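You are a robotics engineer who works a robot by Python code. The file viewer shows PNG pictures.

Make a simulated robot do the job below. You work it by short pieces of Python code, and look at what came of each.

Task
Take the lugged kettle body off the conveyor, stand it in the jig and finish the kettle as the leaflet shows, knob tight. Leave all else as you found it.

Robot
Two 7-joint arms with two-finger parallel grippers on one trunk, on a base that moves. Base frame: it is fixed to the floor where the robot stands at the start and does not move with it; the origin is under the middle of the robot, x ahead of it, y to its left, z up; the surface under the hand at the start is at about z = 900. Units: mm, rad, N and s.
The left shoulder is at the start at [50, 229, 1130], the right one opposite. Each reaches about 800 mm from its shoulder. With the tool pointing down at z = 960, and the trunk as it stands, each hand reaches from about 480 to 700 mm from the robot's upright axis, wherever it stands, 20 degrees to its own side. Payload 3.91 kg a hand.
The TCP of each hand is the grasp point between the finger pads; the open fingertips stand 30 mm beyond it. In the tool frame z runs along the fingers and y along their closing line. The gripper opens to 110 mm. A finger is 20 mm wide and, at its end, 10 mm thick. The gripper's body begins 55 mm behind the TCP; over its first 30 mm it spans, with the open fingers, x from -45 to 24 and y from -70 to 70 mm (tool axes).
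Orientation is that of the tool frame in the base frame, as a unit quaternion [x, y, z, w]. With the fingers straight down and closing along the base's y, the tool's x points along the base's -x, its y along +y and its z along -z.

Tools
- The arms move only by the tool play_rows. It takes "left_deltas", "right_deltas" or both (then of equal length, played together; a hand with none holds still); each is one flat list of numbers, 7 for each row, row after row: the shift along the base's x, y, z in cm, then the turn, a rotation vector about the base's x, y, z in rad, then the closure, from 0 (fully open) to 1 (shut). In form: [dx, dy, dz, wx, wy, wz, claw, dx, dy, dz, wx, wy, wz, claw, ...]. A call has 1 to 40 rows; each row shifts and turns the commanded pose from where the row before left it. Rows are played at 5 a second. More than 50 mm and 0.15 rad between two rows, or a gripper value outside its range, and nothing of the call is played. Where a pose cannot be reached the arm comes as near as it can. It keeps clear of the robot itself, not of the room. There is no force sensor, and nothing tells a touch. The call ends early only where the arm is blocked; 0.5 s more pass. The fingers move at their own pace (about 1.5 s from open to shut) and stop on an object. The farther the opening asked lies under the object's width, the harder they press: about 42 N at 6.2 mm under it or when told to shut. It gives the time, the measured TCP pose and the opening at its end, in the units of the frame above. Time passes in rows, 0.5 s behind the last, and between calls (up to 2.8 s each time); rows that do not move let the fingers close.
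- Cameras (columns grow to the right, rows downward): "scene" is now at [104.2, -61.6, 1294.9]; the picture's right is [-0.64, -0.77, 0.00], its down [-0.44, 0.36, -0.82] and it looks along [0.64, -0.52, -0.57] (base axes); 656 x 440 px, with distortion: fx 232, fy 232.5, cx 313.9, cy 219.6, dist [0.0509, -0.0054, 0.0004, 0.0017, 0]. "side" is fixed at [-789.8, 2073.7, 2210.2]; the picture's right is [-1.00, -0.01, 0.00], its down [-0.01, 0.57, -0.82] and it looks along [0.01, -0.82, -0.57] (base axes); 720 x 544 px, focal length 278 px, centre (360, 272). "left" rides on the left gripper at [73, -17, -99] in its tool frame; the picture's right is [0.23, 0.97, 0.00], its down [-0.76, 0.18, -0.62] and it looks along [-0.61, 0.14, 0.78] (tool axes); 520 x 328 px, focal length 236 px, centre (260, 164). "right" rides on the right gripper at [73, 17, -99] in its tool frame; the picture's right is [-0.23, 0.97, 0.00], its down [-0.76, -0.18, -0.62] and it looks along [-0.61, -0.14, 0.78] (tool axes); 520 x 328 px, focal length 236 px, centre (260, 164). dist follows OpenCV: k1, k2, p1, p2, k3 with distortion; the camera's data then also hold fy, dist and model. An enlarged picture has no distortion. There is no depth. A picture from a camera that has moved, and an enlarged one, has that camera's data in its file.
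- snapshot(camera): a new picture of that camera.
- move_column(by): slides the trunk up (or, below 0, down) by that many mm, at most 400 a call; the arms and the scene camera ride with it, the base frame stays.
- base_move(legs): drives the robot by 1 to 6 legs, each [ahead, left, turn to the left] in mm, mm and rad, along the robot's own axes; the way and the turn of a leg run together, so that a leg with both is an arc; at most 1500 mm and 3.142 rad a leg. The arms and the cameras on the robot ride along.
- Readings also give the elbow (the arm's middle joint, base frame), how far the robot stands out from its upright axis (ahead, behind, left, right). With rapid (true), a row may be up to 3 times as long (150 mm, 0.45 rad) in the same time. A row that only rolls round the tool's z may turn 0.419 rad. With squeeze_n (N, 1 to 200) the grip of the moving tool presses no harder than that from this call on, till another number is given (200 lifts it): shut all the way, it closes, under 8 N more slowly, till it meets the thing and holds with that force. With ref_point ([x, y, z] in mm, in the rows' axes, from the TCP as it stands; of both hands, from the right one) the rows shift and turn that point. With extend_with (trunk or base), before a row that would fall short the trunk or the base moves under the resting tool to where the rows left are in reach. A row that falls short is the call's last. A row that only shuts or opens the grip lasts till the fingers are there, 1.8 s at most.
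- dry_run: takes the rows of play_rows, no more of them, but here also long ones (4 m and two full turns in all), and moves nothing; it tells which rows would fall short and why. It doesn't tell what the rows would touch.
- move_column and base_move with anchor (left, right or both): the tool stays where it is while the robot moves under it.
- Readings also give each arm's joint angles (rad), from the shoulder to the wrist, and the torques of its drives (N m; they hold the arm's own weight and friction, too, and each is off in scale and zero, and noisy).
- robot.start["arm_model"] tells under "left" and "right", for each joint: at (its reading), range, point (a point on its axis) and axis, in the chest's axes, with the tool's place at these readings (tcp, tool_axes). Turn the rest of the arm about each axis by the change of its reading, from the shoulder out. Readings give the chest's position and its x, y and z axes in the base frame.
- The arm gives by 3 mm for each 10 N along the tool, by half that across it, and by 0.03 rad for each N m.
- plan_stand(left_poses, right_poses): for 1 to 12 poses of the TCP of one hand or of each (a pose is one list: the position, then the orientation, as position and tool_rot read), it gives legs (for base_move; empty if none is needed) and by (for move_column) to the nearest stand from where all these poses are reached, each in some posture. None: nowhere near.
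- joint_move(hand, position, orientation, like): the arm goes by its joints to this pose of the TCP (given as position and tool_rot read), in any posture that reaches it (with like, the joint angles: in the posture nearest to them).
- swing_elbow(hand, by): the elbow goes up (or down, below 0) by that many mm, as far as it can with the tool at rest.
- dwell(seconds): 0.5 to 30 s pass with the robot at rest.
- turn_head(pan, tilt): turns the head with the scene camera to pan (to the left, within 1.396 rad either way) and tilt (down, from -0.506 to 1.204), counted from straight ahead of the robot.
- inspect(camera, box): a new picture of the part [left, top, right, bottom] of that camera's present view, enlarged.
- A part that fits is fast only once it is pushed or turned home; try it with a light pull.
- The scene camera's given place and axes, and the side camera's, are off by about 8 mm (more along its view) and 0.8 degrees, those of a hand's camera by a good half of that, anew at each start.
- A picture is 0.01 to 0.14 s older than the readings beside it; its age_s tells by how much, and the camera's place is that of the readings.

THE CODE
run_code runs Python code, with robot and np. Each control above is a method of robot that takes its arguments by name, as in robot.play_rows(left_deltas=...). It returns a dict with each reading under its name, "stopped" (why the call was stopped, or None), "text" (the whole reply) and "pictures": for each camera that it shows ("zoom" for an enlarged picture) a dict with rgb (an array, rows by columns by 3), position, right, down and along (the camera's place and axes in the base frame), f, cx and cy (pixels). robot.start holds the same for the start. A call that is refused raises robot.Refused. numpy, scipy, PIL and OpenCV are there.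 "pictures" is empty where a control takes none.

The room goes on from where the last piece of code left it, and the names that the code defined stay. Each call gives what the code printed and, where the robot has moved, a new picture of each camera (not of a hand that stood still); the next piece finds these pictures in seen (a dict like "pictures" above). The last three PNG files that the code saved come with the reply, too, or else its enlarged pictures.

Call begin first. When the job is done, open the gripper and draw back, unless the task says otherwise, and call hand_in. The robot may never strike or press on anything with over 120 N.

Request:
begin()

```text
The code runs in /workdir/runs/start0.
t: 0.0
left_position: [409.6, -78.5, 1138.8]
left_tool_rot: [-0.001, 1.0, 0.001, 0.0]
left_width: 109.9
left_joint angles: [2.15, -0.016, -1.672, 1.283, -0.986, 1.637, -1.852]
left_joint torques: [13.01, 3.85, 5.5, -1.09, 0.14, 0.0, 0.06]
left_elbow: [311.6, 205.0, 1298.3]
right_position: [248.9, -333.6, 1206.2]
right_tool_rot: [0.0, 1.0, 0.001, 0.0]
right_width: 110.0
right_joint angles: [0.318, 2.101, 0.391, 2.058, -0.737, 1.88, -2.496]
right_joint torques: [2.7, 7.57, 4.23, -3.75, 0.0, 0.0, 0.0]
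right_elbow: [18.4, -491.3, 1290.0]
trunk travel left (down, up): [-350.0, 153.0]
robot x, y, heading: [-5.1, -1.1, -0.001]
stands out: [454.0, 295.0, 295.0, 567.0]
chest position: [-0.3, -1.0, 1129.8]
chest axes: [[1.0, 0.0, 0.0], [0.0, 1.0, 0.0], [0.0, 0.0, 1.0]]
head pan, tilt: [-0.688, 0.604]
at 0 s; pictures: scene, right, left, side
```

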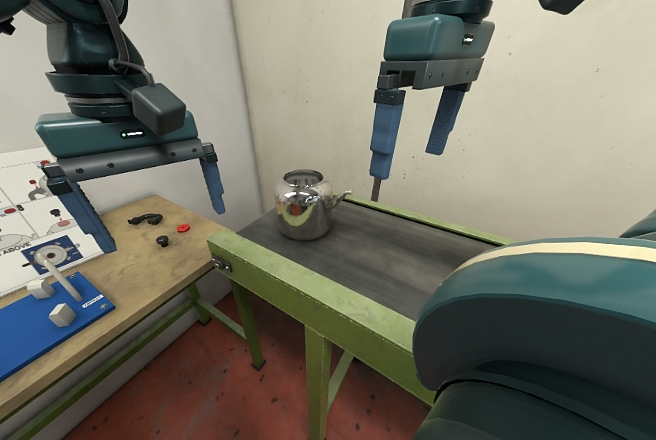

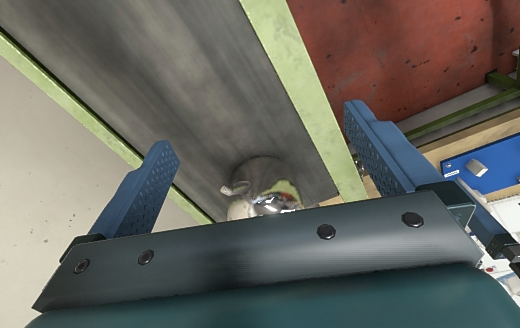

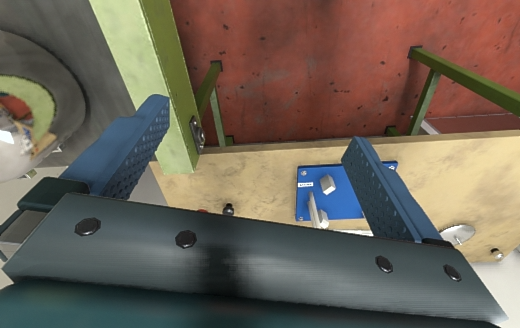

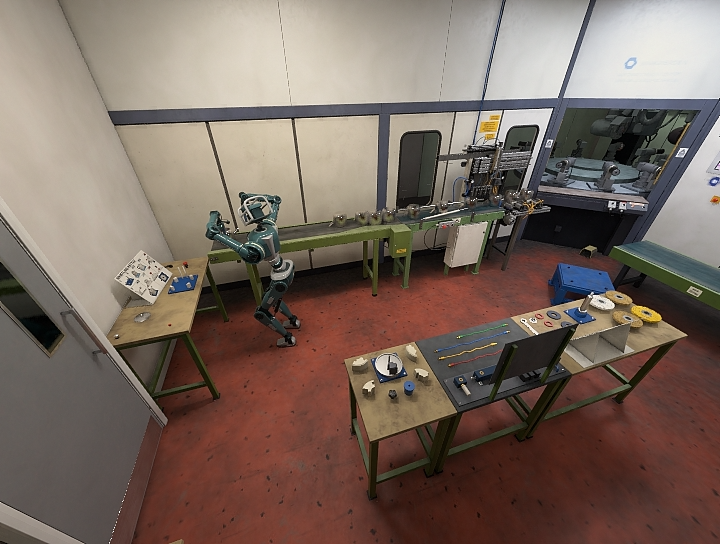

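```python
print(robot.start.keys())
print(robot.start['text'])
print(robot.start['arm_model'])
r=robot.inspect(camera='side',box=[90,230,230,350])
r=robot.inspect(camera='scene',box=[0,140,220,350])
r=robot.inspect(camera='scene',box=[250,150,370,260])
```

```text
dict_keys(['stopped', 'text', 't', 'left_position', 'left_tool_rot', 'left_width', 'left_joint angles', 'left_joint torques', 'left_elbow', 'right_position', 'right_tool_rot', 'right_width', 'right_joint angles', 'right_joint torques', 'right_elbow', 'trunk travel left (down, up)', 'robot x, y, heading', 'stands out', 'chest position', 'chest axes', 'head pan, tilt', 'pictures', 'arm_model'])
t: 0.0
left_position: [409.6, -78.5, 1138.8]
left_tool_rot: [-0.001, 1.0, 0.001, 0.0]
left_width: 109.9
left_joint angles: [2.15, -0.016, -1.672, 1.283, -0.986, 1.637, -1.852]
left_joint torques: [13.01, 3.85, 5.5, -1.09, 0.14, 0.0, 0.06]
left_elbow: [311.6, 205.0, 1298.3]
right_position: [248.9, -333.6, 1206.2]
right_tool_rot: [0.0, 1.0, 0.001, 0.0]
right_width: 110.0
right_joint angles: [0.318, 2.101, 0.391, 2.058, -0.737, 1.88, -2.496]
right_joint torques: [2.7, 7.57, 4.23, -3.75, 0.0, 0.0, 0.0]
right_elbow: [18.4, -491.3, 1290.0]
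trunk travel left (down, up): [-350.0, 153.0]
robot x, y, heading: [-5.1, -1.1, -0.001]
stands out: [454.0, 295.0, 295.0, 567.0]
chest position: [-0.3, -1.0, 1129.8]
chest axes: [[1.0, 0.0, 0.0], [0.0, 1.0, 0.0], [0.0, 0.0, 1.0]]
head pan, tilt: [-0.688, 0.604]
{'left': {'at': [2.15007, -0.01641, -1.67133, 1.28317, -0.98541, 1.63694, -1.85197], 'range': [[-1.15192, 2.96706], [-0.40143, 2.56563], [-2.56563, 2.56563], [0.03491, 2.51327], [-2.86234, 2.86234], [-2.00713, 2.00713], [-3.00197, 3.00197]], 'point': [[50.0, 164.6, 0.0], [50.0, 229.0, 0.0], [127.8, 227.5, 50.9], [310.2, 204.0, 167.8], [352.6, 117.3, 185.2], [409.1, -78.2, 198.7], [409.1, -78.2, 143.7]], 'axis': [[0.0, -1.0, 0.0], [-0.5475, 0.0, 0.8368], [-0.8367, 0.0164, -0.5474], [0.5461, 0.1004, -0.8317], [-0.277, 0.9586, -0.0661], [0.9607, 0.2776, 0.0], [0.0, 0.0001, 1.0]], 'slides': [False, False, False, False, False, False, False], 'tcp': [409.1, -78.2, 8.7], 'tool_axes': [[-1.0, 0.0, 0.0], [0.0, 1.0, -0.0001], [0.0, -0.0001, -1.0]]}, 'right': {'at': [0.31695, 2.1019, 0.39026, 2.05774, -0.73566, 1.88042, -2.49512], 'range': [[-1.15192, 2.96706], [-0.40143, 2.56563], [-2.56563, 2.56563], [0.03491, 2.51327], [-2.86234, 2.86234], [-2.00713, 2.00713], [-3.00197, 3.00197]], 'point': [[50.0, -164.6, 0.0], [50.0, -229.0, 0.0], [35.3, -309.2, 44.8], [16.6, -492.4, 161.2], [94.0, -450.8, 204.6], [249.1, -333.7, 266.8], [249.1, -333.7, 211.8]], 'axis': [[0.0, -1.0, 0.0], [-0.9502, 0.0, -0.3116], [-0.1579, -0.8622, 0.4813], [-0.61, 0.4685, 0.6391], [0.7601, 0.5737, 0.305], [-0.6024, 0.7982, 0.0], [0.0002, 0.0001, -1.0]], 'slides': [False, False, False, False, False, False, False], 'tcp': [249.2, -333.7, 76.8], 'tool_axes': [[-1.0, -0.0001, -0.0002], [-0.0001, 1.0, 0.0001], [0.0002, 0.0001, -1.0]]}}
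at 0 s; pictures: 002_zoom.png, 003_zoom.png, 004_zoom.png
```

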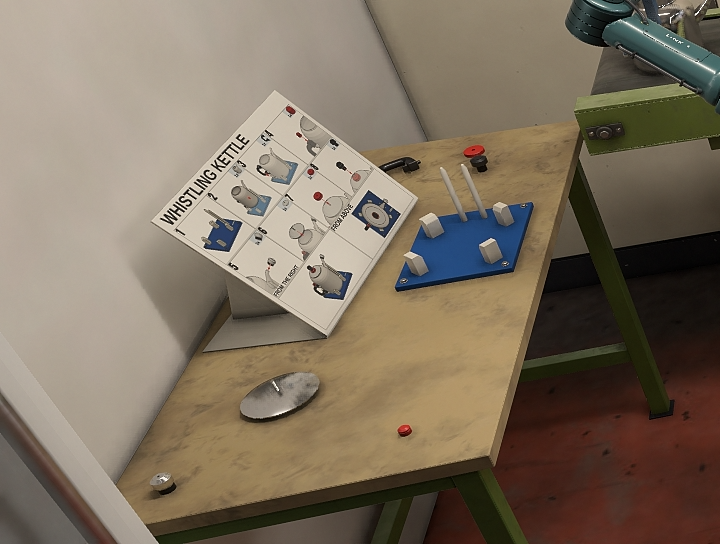

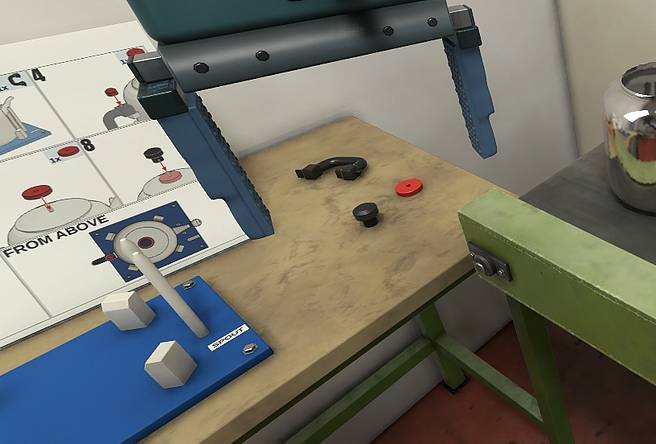

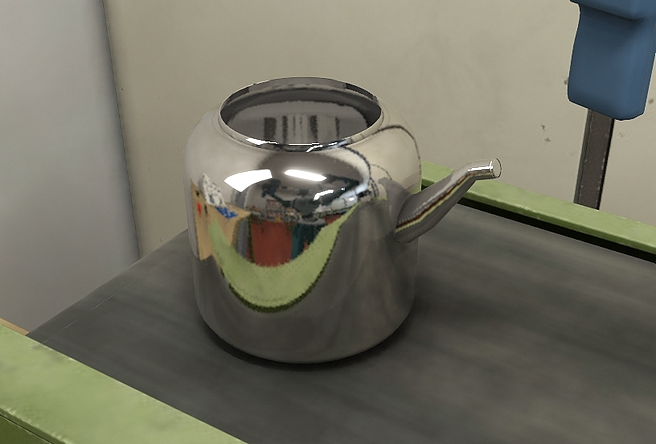

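```python
r=robot.turn_head(pan=0.25,tilt=0.5)
print(r['text'])
r=robot.inspect(camera='side',box=[110,240,190,310])
```

```text
t: 1.6
left_position: [409.6, -78.6, 1138.8]
left_tool_rot: [-0.001, 1.0, 0.001, 0.0]
left_width: 109.9
left_joint angles: [2.15, -0.016, -1.672, 1.283, -0.986, 1.637, -1.852]
left_joint torques: [13.22, 4.02, 5.22, -1.1, 0.14, -0.01, 0.09]
left_elbow: [311.6, 205.0, 1298.3]
right_position: [248.9, -333.6, 1206.2]
right_tool_rot: [0.0, 1.0, 0.001, 0.0]
right_width: 110.0
right_joint angles: [0.318, 2.101, 0.391, 2.058, -0.735, 1.88, -2.496]
right_joint torques: [2.68, 7.41, 4.2, -3.83, 0.0, 0.0, 0.0]
right_elbow: [18.4, -491.3, 1290.0]
trunk travel left (down, up): [-350.0, 153.0]
robot x, y, heading: [-5.1, -1.1, -0.001]
stands out: [454.0, 295.0, 295.0, 567.0]
chest position: [-0.3, -1.0, 1129.8]
chest axes: [[1.0, 0.0, 0.0], [0.0, 1.0, 0.0], [0.0, 0.0, 1.0]]
head pan, tilt: [0.248, 0.497]
at 2 s; pictures: scene, side, 006_zoom.png
```

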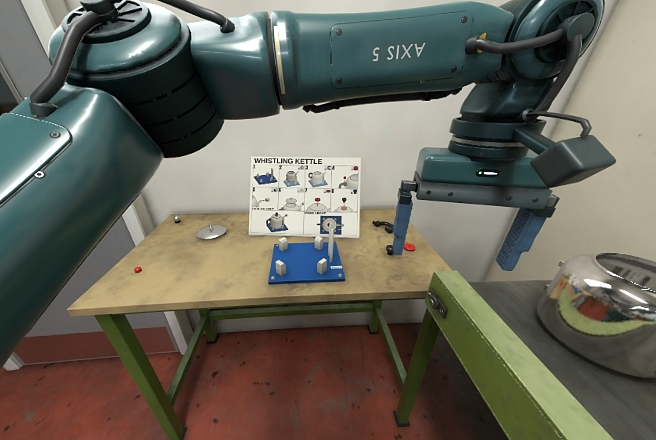

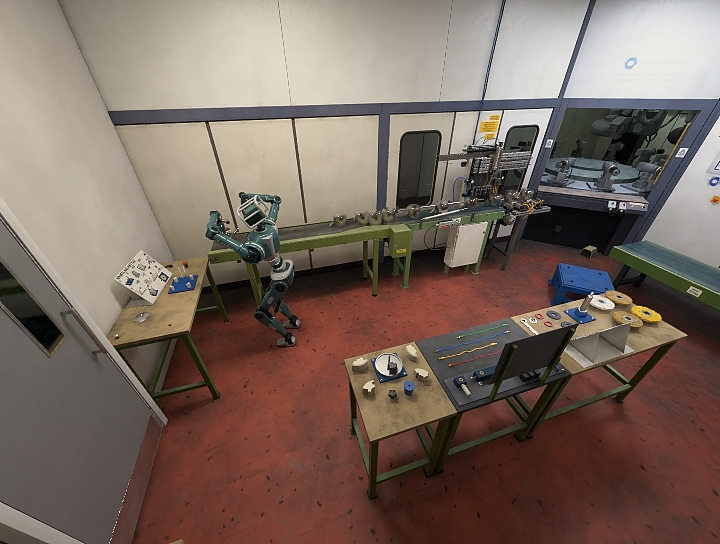

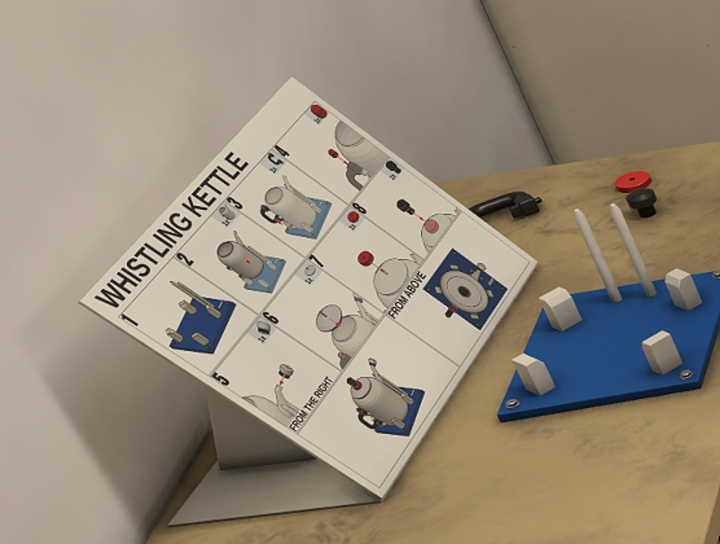

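```python
r=robot.inspect(camera='scene',box=[245,152,367,240])
r=robot.inspect(camera='scene',box=[160,205,250,280])
r=robot.inspect(camera='scene',box=[255,205,425,295])
```

```text
at 2 s; pictures: 008_zoom.png, 009_zoom.png, 010_zoom.png
```

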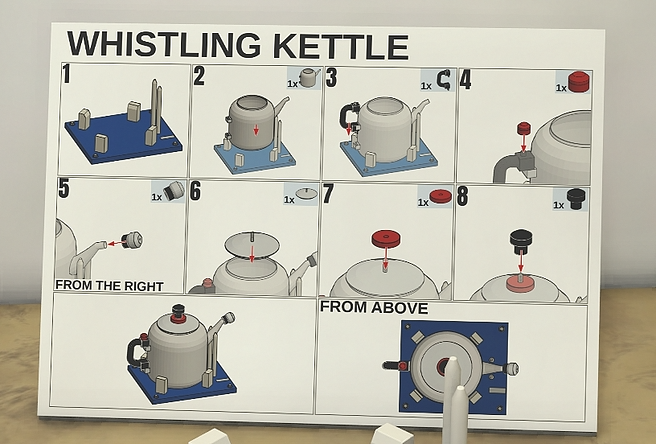

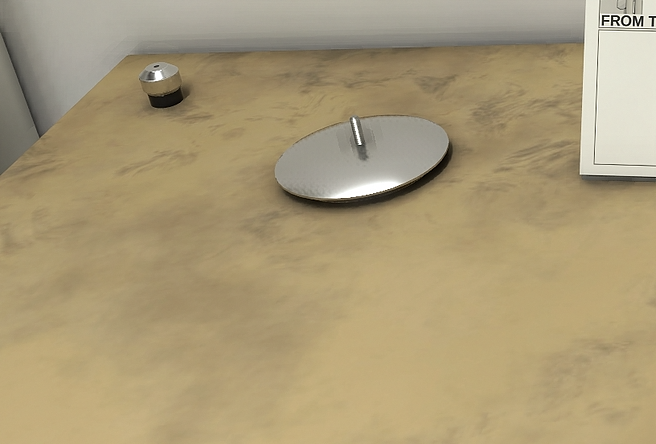

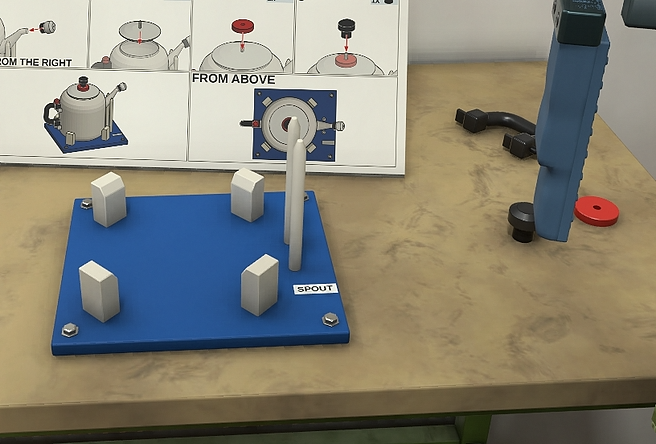

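```python
r=robot.inspect(camera='side',box=[320,180,460,285])
r=robot.inspect(camera='side',box=[180,180,320,285])
r=robot.inspect(camera='scene',box=[500,230,656,390])
```

```text
at 2 s; pictures: 011_zoom.png, 012_zoom.png, 013_zoom.png
```

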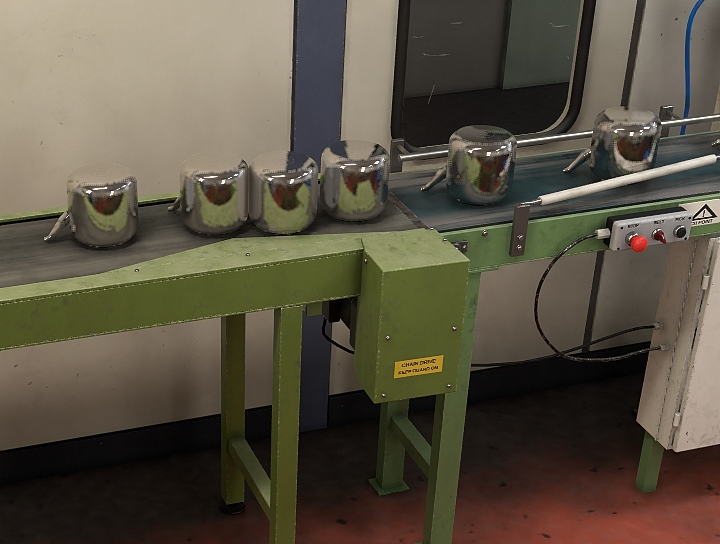

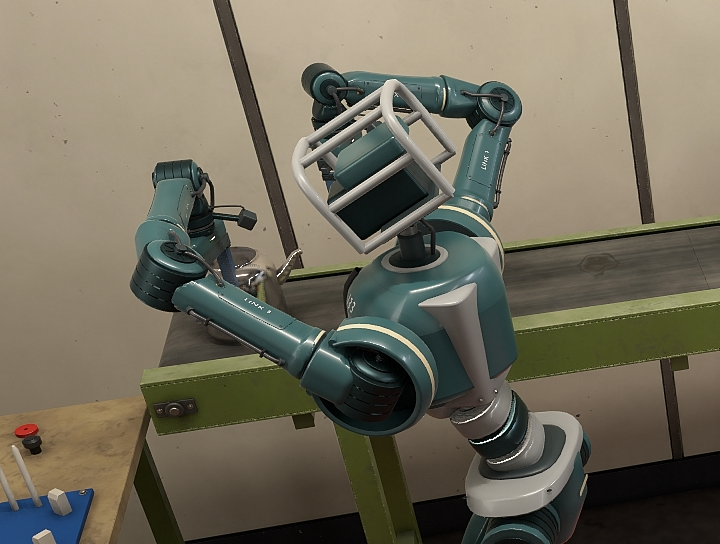

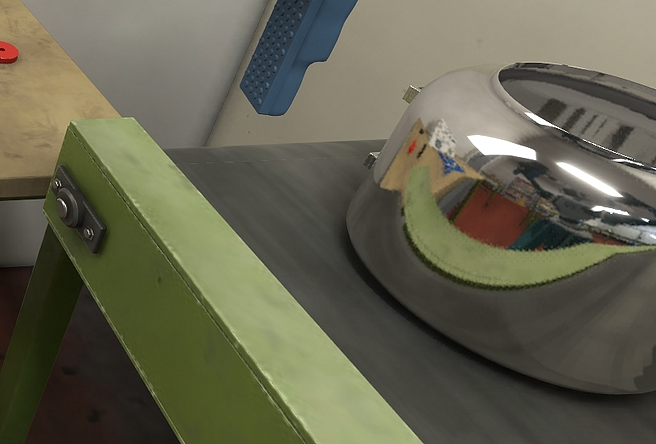

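```python
import cv2, json, os
from PIL import Image, ImageDraw
from scipy.spatial.transform import Rotation as Rot
np.set_printoptions(precision=3,suppress=True,linewidth=160)
print({k:(v if k!='rgb' else v.shape) for k,v in seen['scene'].items()})
print({k:(v if k!='rgb' else v.shape) for k,v in r['pictures']['zoom'].items()})
print({k:(v if k!='rgb' else v.shape) for k,v in robot.start['pictures']['left'].items()})
print(os.listdir('.'))
def ray(p,u,v):
    if p.get('dist') is not None:
        K=np.array([[p['f'],0,p['cx']],[0,p.get('fy',p['f']),p['cy']],[0,0,1.]])
        x,y=cv2.undistortPoints(np.array([[[u,v]]],float),K,np.array(p['dist'],float))[0,0]
    else:
        x=(u-p['cx'])/p['f'];y=(v-p['cy'])/p['f']
    d=x*np.array(p['right'])+y*np.array(p['down'])+np.array(p['along'])
    return np.array(p['position'],float),d/np.linalg.norm(d)
def onz(p,u,v,z):
    o,d=ray(p,u,v); return o+d*(z-o[2])/d[2]
def proj(p,X):
    X=np.atleast_2d(np.array(X,float))-np.array(p['position'])
    c=np.stack([X@np.array(p['right']),X@np.array(p['down']),X@np.array(p['along'])],1)
    if p.get('dist') is not None:
        K=np.array([[p['f'],0,p['cx']],[0,p.get('fy',p['f']),p['cy']],[0,0,1.]])
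        return cv2.projectPoints(c,np.zeros(3),np.zeros(3),K,np.array(p['dist'],float))[0][:,0]
    return np.stack([p['cx']+p['f']*c[:,0]/c[:,2],p['cy']+p['f']*c[:,1]/c[:,2]],1)
def tri(obs):
    A=np.zeros((3,3));b=np.zeros(3);R=[]
    for p,u,v in obs:
        o,d=ray(p,u,v);M=np.eye(3)-np.outer(d,d);A+=M;b+=M@o;R.append((o,M))
    X=np.linalg.solve(A,b)
    return X,[round(float(np.linalg.norm(M@(X-o))),1) for o,M in R]
S0=robot.start['pictures']['scene'];S1=seen['scene'];SD=seen['side'];L0=robot.start['pictures']['left'];R0=robot.start['pictures']['right']
print('red disc',tri([(S0,183,228),(S1,410,247),(SD,182,259)]))
print('knob',tri([(S0,163,240),(S1,390,249),(SD,183,261.5),(L0,228,209)]))
print('plug',tri([(S1,138,269.5),(SD,168.5,323.5)]))
print('lid',tri([(S1,211,232),(SD,143.5,317),(L0,458,234)]))
print('whistle',tri([(S1,177,218),(SD,120.5,335),(L0,498,254)]))
print('kettle mouth',tri([(S0,304,178),(S1,622,264)]))
```

```text
{'position': array([ 126.5,   24.6, 1305.3]), 'right': array([ 0.246, -0.969,  0.   ]), 'down': array([-0.463, -0.117, -0.878]), 'along': array([ 0.852,  0.216, -0.478]), 'f': 232.0, 'cx': 313.9, 'cy': 219.6, 'fy': 232.5, 'dist': array([ 0.051, -0.005,  0.   ,  0.002,  0.   ]), 'model': 'radial', 'age_s': 0.033, 'rgb': (440, 656, 3)}
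{'position': array([ 126.5,   24.6, 1305.3]), 'right': array([ 0.246, -0.969,  0.   ]), 'down': array([-0.463, -0.117, -0.878]), 'along': array([ 0.852,  0.216, -0.478]), 'f': 676.4, 'cx': -273.5, 'cy': -27.7, 'age_s': 0.033, 'rgb': (444, 656, 3)}
{'position': array([ 336.7,  -96.3, 1237.1]), 'right': array([-0.228,  0.974, -0.   ]), 'down': array([0.761, 0.178, 0.624]), 'along': array([ 0.607,  0.142, -0.782]), 'f': 236.5, 'cx': 260.0, 'cy': 164.0, 'age_s': 0.014, 'rgb': (328, 520, 3)}
['now.json', '.link', '.new', '.mark', '.shown', 'printed.txt', 'pics']
red disc (array([ 898.668, -134.648,  816.756]), [11.0, 11.1, 15.9])
knob (array([841.301, -65.869, 829.322]), [6.2, 5.1, 21.8, 15.1])
plug (array([552.659, 696.503, 818.779]), [3.5, 3.5])
lid (array([791.668, 618.718, 812.644]), [6.5, 7.4, 1.5])
whistle (array([830.883, 798.858, 826.365]), [10.8, 16.0, 7.7])
kettle mouth (array([ 661.613, -477.655,  983.911]), [4.7, 4.7])
at 2 s; pictures: none, as the robot has not moved
```

```python
for n,(u,v) in dict(FL=(68,309),BL=(170,214),BR=(408,219),Fr=(430,291),jigFL=(268,282),jigFR=(345,279),jigBL=(275,245),jigBR=(334,243),leafL=(247,237),leafR=(360,239)).items():
    print(n,onz(S1,u,v,810))
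for n,(u,v) in dict(FL=(185,330),BL=(112,345),FR=(207.5,254)).items():
    print('side',n,onz(SD,u,v,810))
print('conv corner',tri([(S0,208,240),(S1,432,273),(SD,207.5,254.5)]))
for n,(u,v) in dict(a=(208,240),b=(410,348),c=(222,228),d=(340,200),e=(500,240),kb=(305,237)).items():
    print(n,onz(S0,u,v,900))
for n,(u,v) in dict(a=(207.5,254.5),b=(385,228)).items():
    print('side',n,onz(SD,u,v,915))
print('kettle', tri([(S0,304,178),(S1,622,264),(SD,228,230)]))
print('spout tip', tri([(S0,351,192),(SD,238,229)]))
```

```text
FL [394.878 739.855 810.   ]
BL [899.161 903.999 810.   ]
BR [1117.805 -155.651  810.   ]
Fr [ 681.875 -172.407  810.   ]
jigFL [599.061 285.751 810.   ]
jigFR [668.129  64.783 810.   ]
jigBL [782.806 340.2   810.   ]
jigBR [849.593 129.836 810.   ]
leafL [807.141 467.593 810.   ]
leafR [901.462  37.367 810.   ]
side FL [417.754 745.809 810.   ]
side BL [818.426 880.584 810.   ]
side FR [ 731.639 -262.633  810.   ]
conv corner (array([ 668.256, -155.474,  879.143]), [7.4, 6.1, 11.1])
a [ 651.114 -149.381  900.   ]
b [ 159.903 -311.57   900.   ]
c [ 679.64  -197.797  900.   ]
d [ 580.599 -568.788  900.   ]
e [ 169.338 -738.026  900.   ]
kb [ 497.839 -354.277  900.   ]
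side a [613.465 -78.638 915.   ]
side b [-1030.153  -646.086   915.   ]
kettle (array([ 516.475, -357.042, 1052.447]), [15.1, 20.3, 27.7])
spout tip (array([ 501.168, -532.546,  961.812]), [11.8, 11.8])
at 2 s; pictures: none, as the robot has not moved
```

```python
ST={}
def upd(r):
    global ST
    ST=r
    return r
def pos(h): return np.array(ST[h+'_position'],float)
def rot(h): return Rot.from_quat(ST[h+'_tool_rot'])
def show(r=None):
    r=r or ST
    print('t',r['t'],'stopped',r['stopped'],'base',r['robot x, y, heading'],'trunk',r['trunk travel left (down, up)'])
    for h in('left','right'):
        M=Rot.from_quat(r[h+'_tool_rot']).as_matrix()
        print(h,np.array(r[h+'_position']),'w',r[h+'_width'],'x',M[:,0],'z',M[:,2],'\n    q',r[h+'_joint angles'],'tq',r[h+'_joint torques'],'elb',r[h+'_elbow'])
GR={'left':0.,'right':0.}
DOWN=Rot.from_quat([0,1,0,0])
def Rz(a): return Rot.from_rotvec([0,0,a])
def Rdown(yaw=0,pitch=0):
    # pitch>0: fingers point forward (away along yaw)
    return Rz(yaw)*Rot.from_rotvec([0,-pitch,0])*DOWN
def mkrows(p0,R0,p1,R1,g,step=40,astep=0.12,n=None):
    dp=np.array(p1,float)-p0; w=(R1*R0.inv()).as_rotvec()
    if n is None: n=max(1,int(np.ceil(max(np.linalg.norm(dp)/step,np.linalg.norm(w)/astep))))
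    return [list(dp/n/10)+list(w/n)+[g] for i in range(n)]
def flat(rows): return [float(x) for r in rows for x in r]
def play(h,rows,**kw):
    for i in range(0,len(rows),40):
        r=upd(robot.play_rows(**{h+'_deltas':flat(rows[i:i+40])},**kw))
        if r['stopped']: print('STOPPED',r['stopped']); break
    GR[h]=rows[-1][6]
    return r
def go(h,p=None,R=None,g=None,step=40,astep=0.12,**kw):
    p=pos(h) if p is None else p; R=rot(h) if R is None else R; g=GR[h] if g is None else g
    return play(h,mkrows(pos(h),rot(h),p,R,g,step,astep),**kw)
def dry(h,wps):
    p0,R0=pos(h),rot(h);rows=[]
    for p,R in wps:
        rows+=mkrows(p0,R0,p,R,GR[h],step=100,astep=0.3);p0,R0=np.array(p,float),R
    r=robot.dry_run(**{h+'_deltas':flat(rows)});print(r['text']);return r
upd(robot.dwell(seconds=0.5))
dry('left',[([430,330,1140],Rdown(0.3))])
dry('right',[([430,-400,1200],Rdown(0))])
```

```text
every row is in reach
every row is in reach
at 2 s; pictures: scene, side
```

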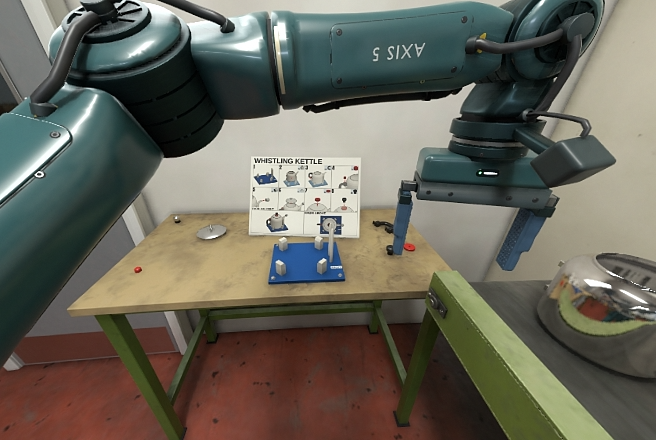

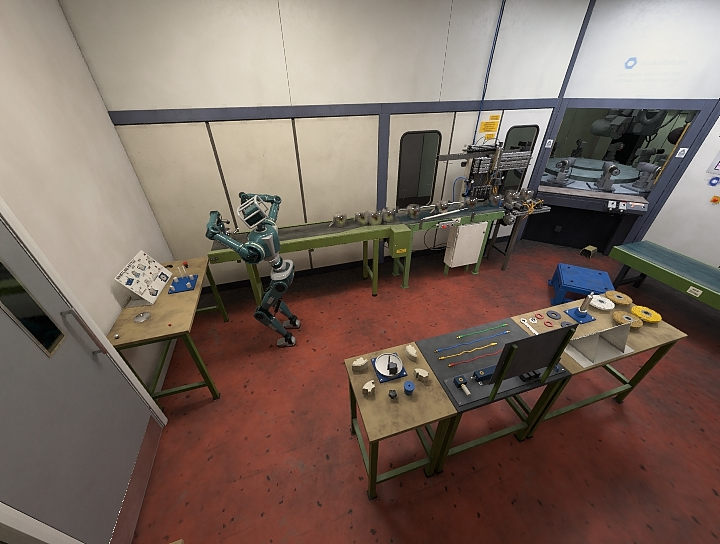

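```python
go('left',[430,330,1140],Rdown(0.3));
go('right',[470,-410,1200],Rdown(0));show()
upd(robot.turn_head(pan=-0.65,tilt=0.6))
```

```text
t 6.6 stopped None base [-5.1, -1.1, -0.001] trunk [-350.0, 153.0]
left [ 430.1  328.7 1140.7] w 109.9 x [-0.957 -0.291  0.001] z [ 0.001 -0.004 -1.   ] 
    q [2.239, 1.033, -1.817, 1.662, -1.197, 1.869, -2.204] tq [10.63, -4.55, 6.06, -0.14, 0.19, 0.04, 0.07] elb [193.2, 484.7, 1232.0]
right [ 470.7 -409.2 1201.9] w 110.0 x [-1.    -0.     0.004] z [-0.004  0.002 -1.   ] 
    q [-0.501, 2.407, 0.569, 1.185, -0.869, 1.738, -3.021] tq [10.08, 7.05, 4.91, -3.11, -0.11, -0.07, 0.03] elb [181.9, -427.4, 1328.4]
at 8 s; pictures: scene, right, left, side
```

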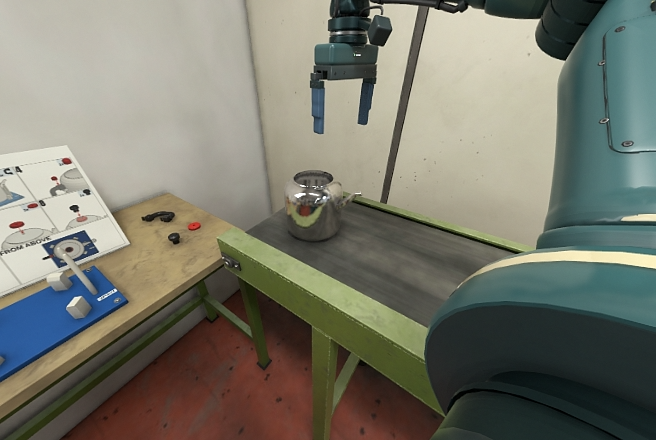

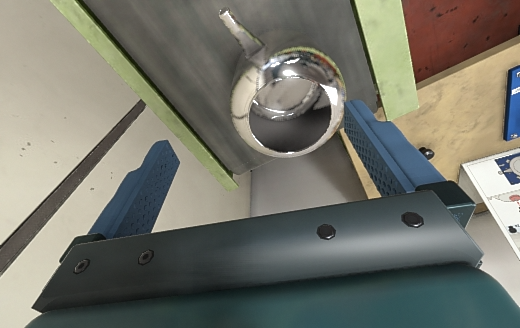

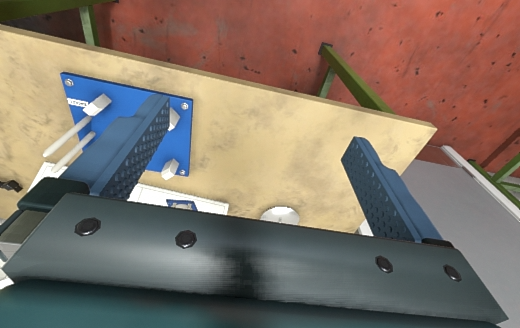

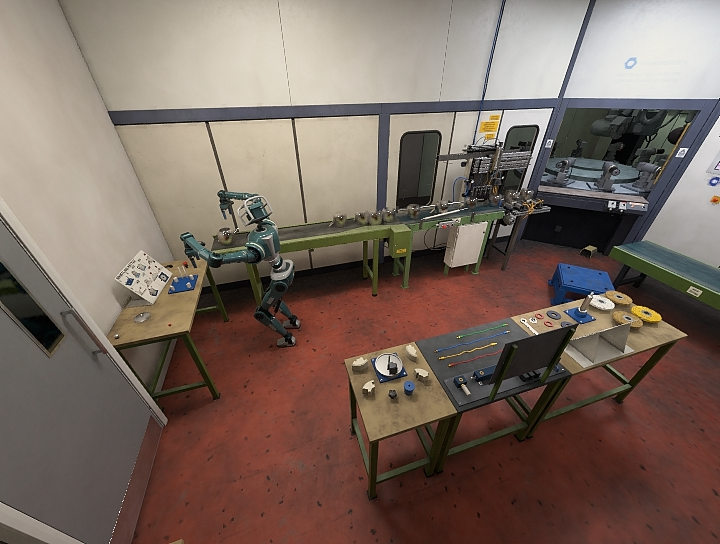

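```python
def zoom(cam,box):
    return robot.inspect(camera=cam,box=[int(b) for b in box])['pictures']['zoom']
K1=zoom('right',[190,0,400,170])
K2=zoom('scene',[265,160,385,250])
K3=zoom('side',[190,205,270,265])
```

```text
at 8 s; pictures: 022_zoom.png, 023_zoom.png, 024_zoom.png
```

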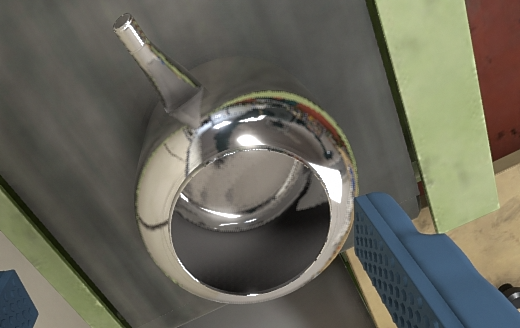

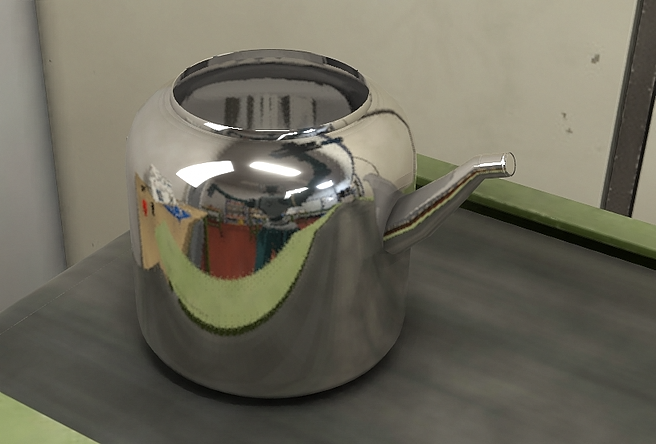

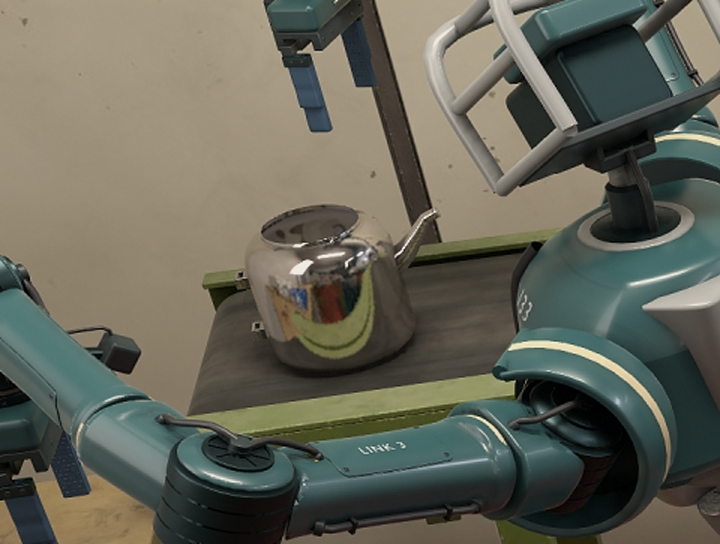

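```python
from scipy.optimize import least_squares
def fitcirc(obs,x0,fixr=None,fixz=None):
    # horizontal circle; obs: list of (pic,[(u,v)...])
    def res(x):
        out=[]
        z=x[2] if fixz is None else fixz; rr=x[3] if fixr is None else fixr
        a=np.linspace(0,2*np.pi,1440,endpoint=False)
        C=np.stack([x[0]+rr*np.cos(a),x[1]+rr*np.sin(a),np.full_like(a,z)],1)
        for p,pts in obs:
            q=proj(p,C); dist=np.linalg.norm(np.array(x[:3])-p['position'])
            for u,v in pts:
                d=np.linalg.norm(q-[u,v],axis=1);i=d.argmin()
                t=q[(i+1)%len(a)]-q[i-1];t/=np.linalg.norm(t)
                out.append(np.cross(t,np.array([u,v])-q[i])*dist/p['f'])
        return np.array(out)
    s=least_squares(res,x0,diff_step=1e-4)
    return s.x,np.round(s.fun,1)
print(fitcirc([(K1,[(250,149),(171,228),(250,294),(331,218),(193,173),(305,165),(195,275),(305,273)]),(K2,[(172,93),(270,49),(370,92),(270,134),(205,63),(340,63),(205,123),(335,124)])],[530,-380,1020,48]))
print('spout',tri([(K1,122,21),(K2,509,164)]),tri([(K1,122,21),(K2,509,164),(K3,436,213)]))
for z in (880,890,900): print(z,onz(K2,270,395,z),onz(K2,140,335,z),onz(K2,404,335,z))
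```

```text
(array([ 536.38 , -386.77 , 1049.796,   49.458]), array([ 0.9,  0.7, -1.4, -2.3,  2.5, -1.1, -1.5, -1.3,  3.6,  2. , -1.9, -0.3,  1.3, -0.1,  0.7, -1.2]))
spout (array([ 415.336, -430.12 , 1045.078]), [0.7, 0.7]) (array([ 425.776, -432.03 , 1023.693]), [9.6, 16.4, 19.7])
880 [ 509.671 -362.084  880.   ] [ 603.057 -333.667  880.   ] [ 506.055 -461.34   880.   ]
890 [ 499.949 -354.766  890.   ] [ 591.082 -327.035  890.   ] [ 496.42  -451.629  890.   ]
900 [ 490.227 -347.449  900.   ] [ 579.108 -320.403  900.   ] [ 486.786 -441.917  900.   ]
at 8 s; pictures: none, as the robot has not moved
```

```python
import time
go('right',[400,-380,1200],Rdown(0))
upd(robot.base_move(legs=[[0,0,0.31],[230,30,0]]));show()
upd(robot.turn_head(pan=0,tilt=0.6))
```

```text
t 12.0 stopped None base [210.1, 97.2, 0.303] trunk [-349.0, 154.0]
left [ 520.   539.8 1140.5] w 109.9 x [-0.827 -0.562  0.003] z [-0.001 -0.004 -1.   ] 
    q [2.239, 1.033, -1.817, 1.662, -1.197, 1.869, -2.204] tq [10.97, -3.92, 6.15, -0.05, 0.18, 0.01, 0.07] elb [246.2, 616.7, 1234.3]
right [ 704.1 -148.1 1197.8] w 110.0 x [-0.954 -0.301 -0.   ] z [ 0.  0. -1.] 
    q [-0.255, 2.257, 0.546, 1.559, -0.901, 1.752, -2.81] tq [7.4, 7.57, 5.45, -3.4, -0.01, 0.01, 0.01] elb [459.5, -309.7, 1325.0]
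at 13 s; pictures: scene, right, left, side
```

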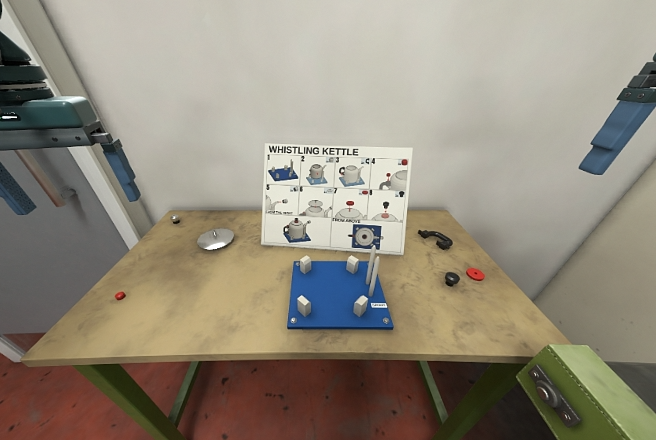

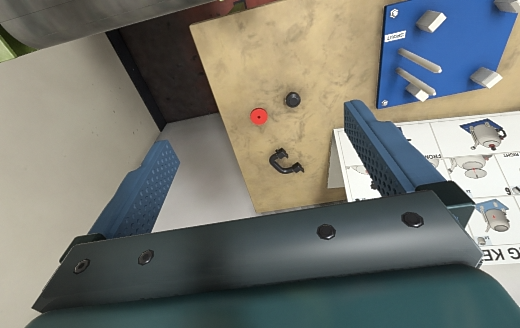

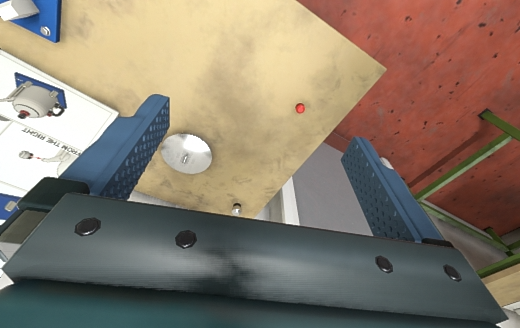

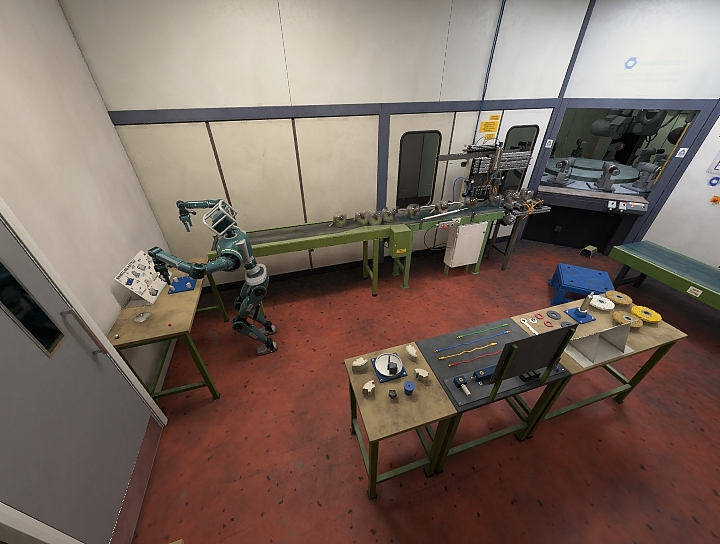

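```python
S2=seen['scene'];R2=seen['right'];L2=seen['left']
a=zoom('scene',[262,150,340,202]);b=zoom('scene',[334,152,412,204]);c=zoom('scene',[258,182,340,250])
```

```text
at 13 s; pictures: 029_zoom.png, 030_zoom.png, 031_zoom.png
```

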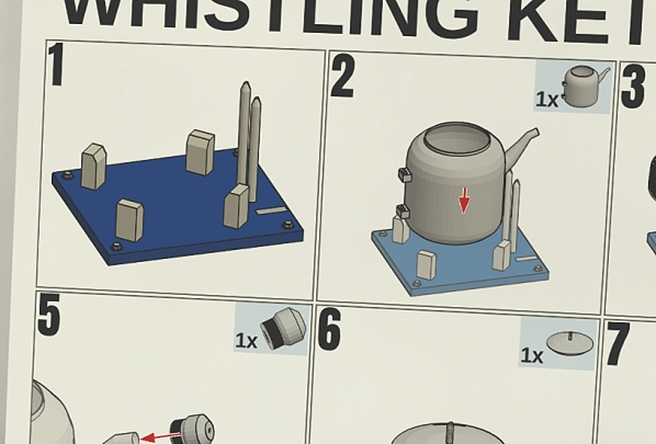

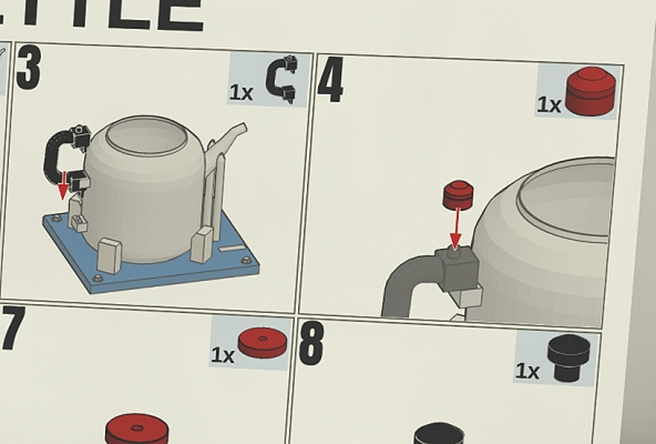

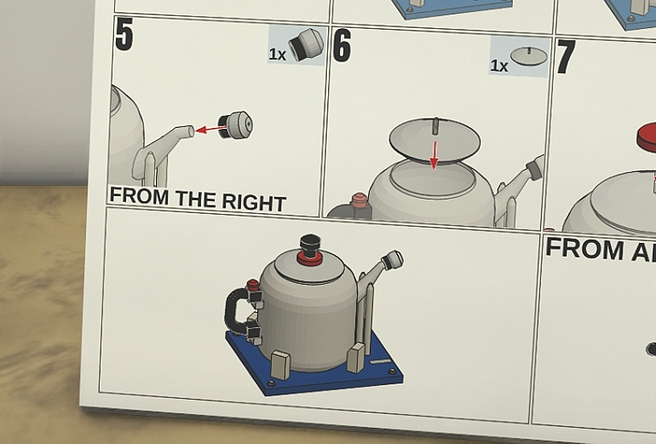

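```python
a=zoom('scene',[330,185,412,255]);P1=zoom('scene',[400,215,505,290]);P2=zoom('right',[230,80,330,185])
```

```text
at 13 s; pictures: 032_zoom.png, 033_zoom.png, 034_zoom.png
```

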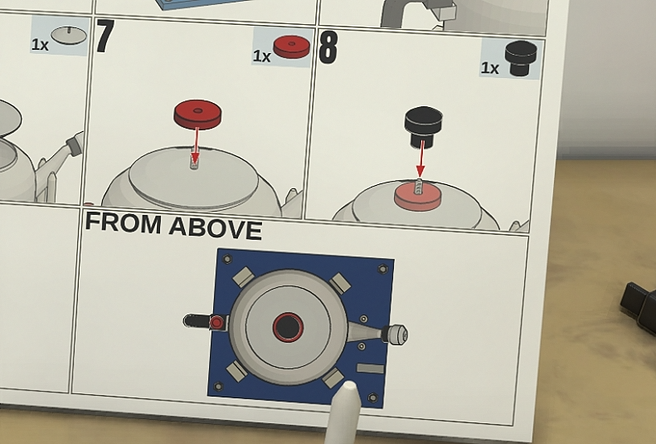

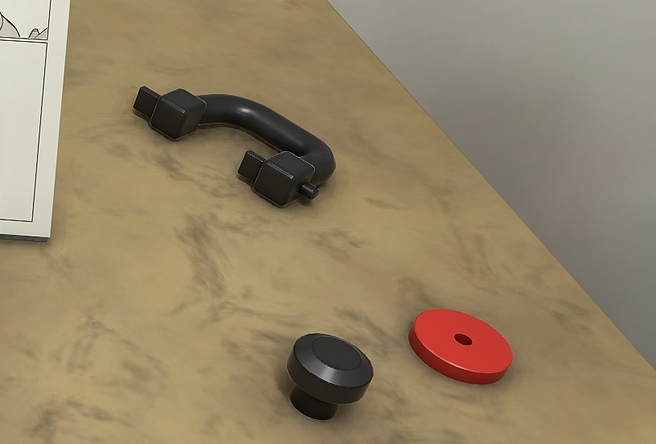

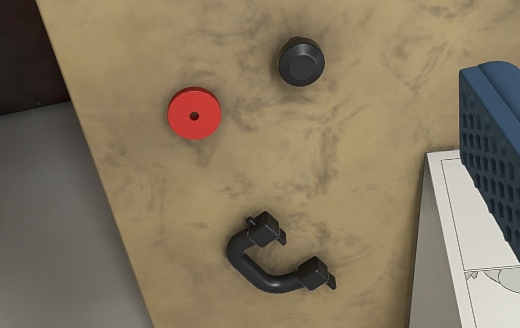

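```python
TH=0.305
def W(u,v,z): return Rz(TH).apply([u,v,z])
def U(p): return Rz(-TH).apply(p)
def RD(yaw=0,pitch=0): return Rdown(yaw+TH,pitch)
def ptri(n,obs):
    X,e=tri(obs);print(n,'room',U(X),e);return X
ptri('disc',[(P1,463,339),(P2,194,116)])
ptri('knob',[(P1,336,352),(P2,302,65)])
ptri('pin',[(P1,314,191),(P2,249,220)])
ptri('plug',[(S2,120.5,295),(L2,300,108)])
ptri('lid stud',[(S2,214.5,230),(L2,185,161)])
ptri('whistle',[(S2,175,217),(L2,236.5,211)])
ptri('bolt FR',[(S2,387,320),(R2,394,13)])
ptri('bolt FL',[(S2,293,320),(L2,46,31)])
ptri('post',[(S2,379,255),(R2,440,70)])
for n,(u,v) in dict(FL=(24,361),BL=(170,210),BR=(448,210),Fr=(540,358),jigFL=(287,327),jigFR=(393,328),leafL=(261,245),leafR=(404,253)).items():
    print(n,U(onz(S2,u,v,810)))
print(U(pos('left')),U(pos('right')),U(np.array(ST['chest position'])))
def hires(cam,box=None,nx=2,ny=2):
    Wd,Hh={'scene':(656,440),'side':(720,544)}.get(cam,(520,328))
    box=box or [0,0,Wd,Hh]
    tiles=[]
    for j in range(ny):
        for i in range(nx):
            b=[box[0]+(box[2]-box[0])*i/nx,box[1]+(box[3]-box[1])*j/ny,box[0]+(box[2]-box[0])*(i+1)/nx,box[1]+(box[3]-box[1])*(j+1)/ny]
            tiles.append(zoom(cam,b))
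    return tiles
t0=time.time();T=hires('right');print(time.time()-t0)
for t in T: print(t['f'],t['cx'],t['cy'],t['rgb'].shape,repr(t['position'].tolist()),t['along'].tolist())
print(ST['right_position'],ST['right_tool_rot'])
```

```text
disc room [ 790.704 -394.613  826.413] [0.0, 0.0]
knob room [ 760.225 -315.498  850.314] [0.9, 0.9]
pin room [ 887.376 -373.167  828.699] [0.8, 0.8]
plug room [719.614 478.831 834.306] [3.2, 3.2]
lid stud room [920.891 331.438 867.191] [1.9, 1.9]
whistle room [1010.683  492.824  858.256] [1.7, 1.7]
bolt FR room [ 652.369 -128.132  829.379] [0.7, 0.7]
bolt FL room [756.25   73.663 792.155] [69.7, 69.7]
post room [ 716.4   -109.189  953.693] [2.8, 2.8]
FL [591.006 578.779 810.   ]
BL [1129.098  586.315  810.   ]
BR [1128.161 -488.939  810.   ]
Fr [ 592.854 -404.391  810.   ]
jigFL [646.51   88.311 810.   ]
jigFR [ 645.604 -142.852  810.   ]
leafL [920.06  197.351 810.   ]
leafR [ 883.646 -244.104  810.   ]
[ 658.415  358.739 1140.6  ] [ 627.416 -352.791 1197.8  ] [ 228.698   30.113 1128.9  ]
2.5032804012298584
473.1 520.0 328.0 (328, 520, 3) [627.7, -154.5, 1299.2] [0.6228, 0.0457, -0.7811]
473.1 0.0 328.0 (328, 520, 3) [627.7, -154.5, 1299.2] [0.6228, 0.0457, -0.7811]
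473.1 520.0 0.0 (328, 520, 3) [627.7, -154.5, 1299.2] [0.6228, 0.0457, -0.7811]
473.1 0.0 0.0 (328, 520, 3) [627.7, -154.5, 1299.2] [0.6228, 0.0457, -0.7811]
[704.4, -148.1, 1197.8] [-0.152, 0.988, 0.0, 0.0]
at 13 s; pictures: 036_zoom.png, 037_zoom.png, 038_zoom.png
```

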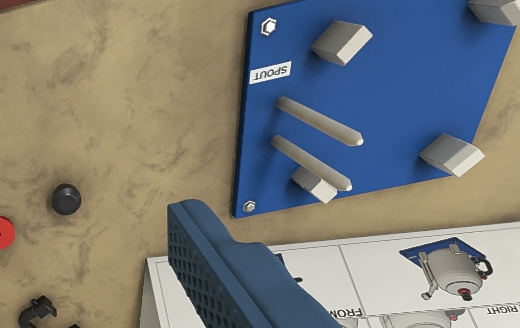

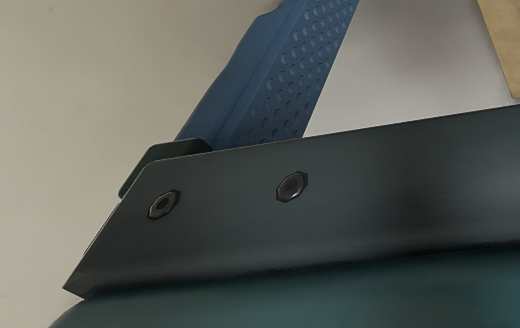

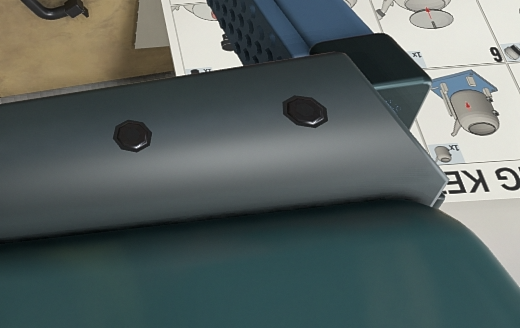

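```python
def big(cam,k=2,box=None):
    # stitched enlarged picture, k times
    Wd,Hh={'scene':(656,440),'side':(720,544)}.get(cam,(520,328))
    tw,th=Wd//k,Hh//k
    box=box or [0,0,Wd,Hh]
    nx=int(np.ceil((box[2]-box[0])/tw));ny=int(np.ceil((box[3]-box[1])/th))
    x0=min(box[0],Wd-nx*tw);y0=min(box[1],Hh-ny*th)
    rows=[];first=None
    for j in range(ny):
        row=[]
        for i in range(nx):
            z=zoom(cam,[x0+i*tw,y0+j*th,x0+(i+1)*tw,y0+(j+1)*th]);first=first or z;row.append(z['rgb'])
        rows.append(np.hstack(row))
    p=dict(first);p['rgb']=np.vstack(rows);p['cam']=cam
    if cam in('left','right'): p['tcp']=pos(cam);p['R']=rot(cam)
    return p
def save(p,name,box=None,scale=1):
    im=Image.fromarray(p['rgb'] if isinstance(p,dict) else p)
    if box: im=im.crop(box)
    if scale!=1: im=im.resize((int(im.width*scale),int(im.height*scale)),Image.LANCZOS)
    im.save(name+'.png')
CV={'left':[],'right':[]}
views=[((680,-220,1040),0,0),((720,-130,1050),-0.3,-0.35),((760,-280,1020),0.0,-0.5),((740,-170,1040),-1.0,-0.1),((760,-60,1060),-1.5,-0.3),((780,-200,1050),-2.2,-0.2),((790,-250,1040),-3.0,-0.3)]
dry('right',[(W(*p),RD(y,pt)) for p,y,pt in views])
```

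```text
right hand would fall short: row 5, 6, 7, 8, 9, 12, 13, 14 (row 5: joint 1, 2 at its end (1 is at the shoulder); short by 22.0 mm and 0.105 rad; another posture of the arm reaches the last pose; with extend_with the robot looks for a place from which the rows are in reach)
at 13 s; pictures: scene, side
```

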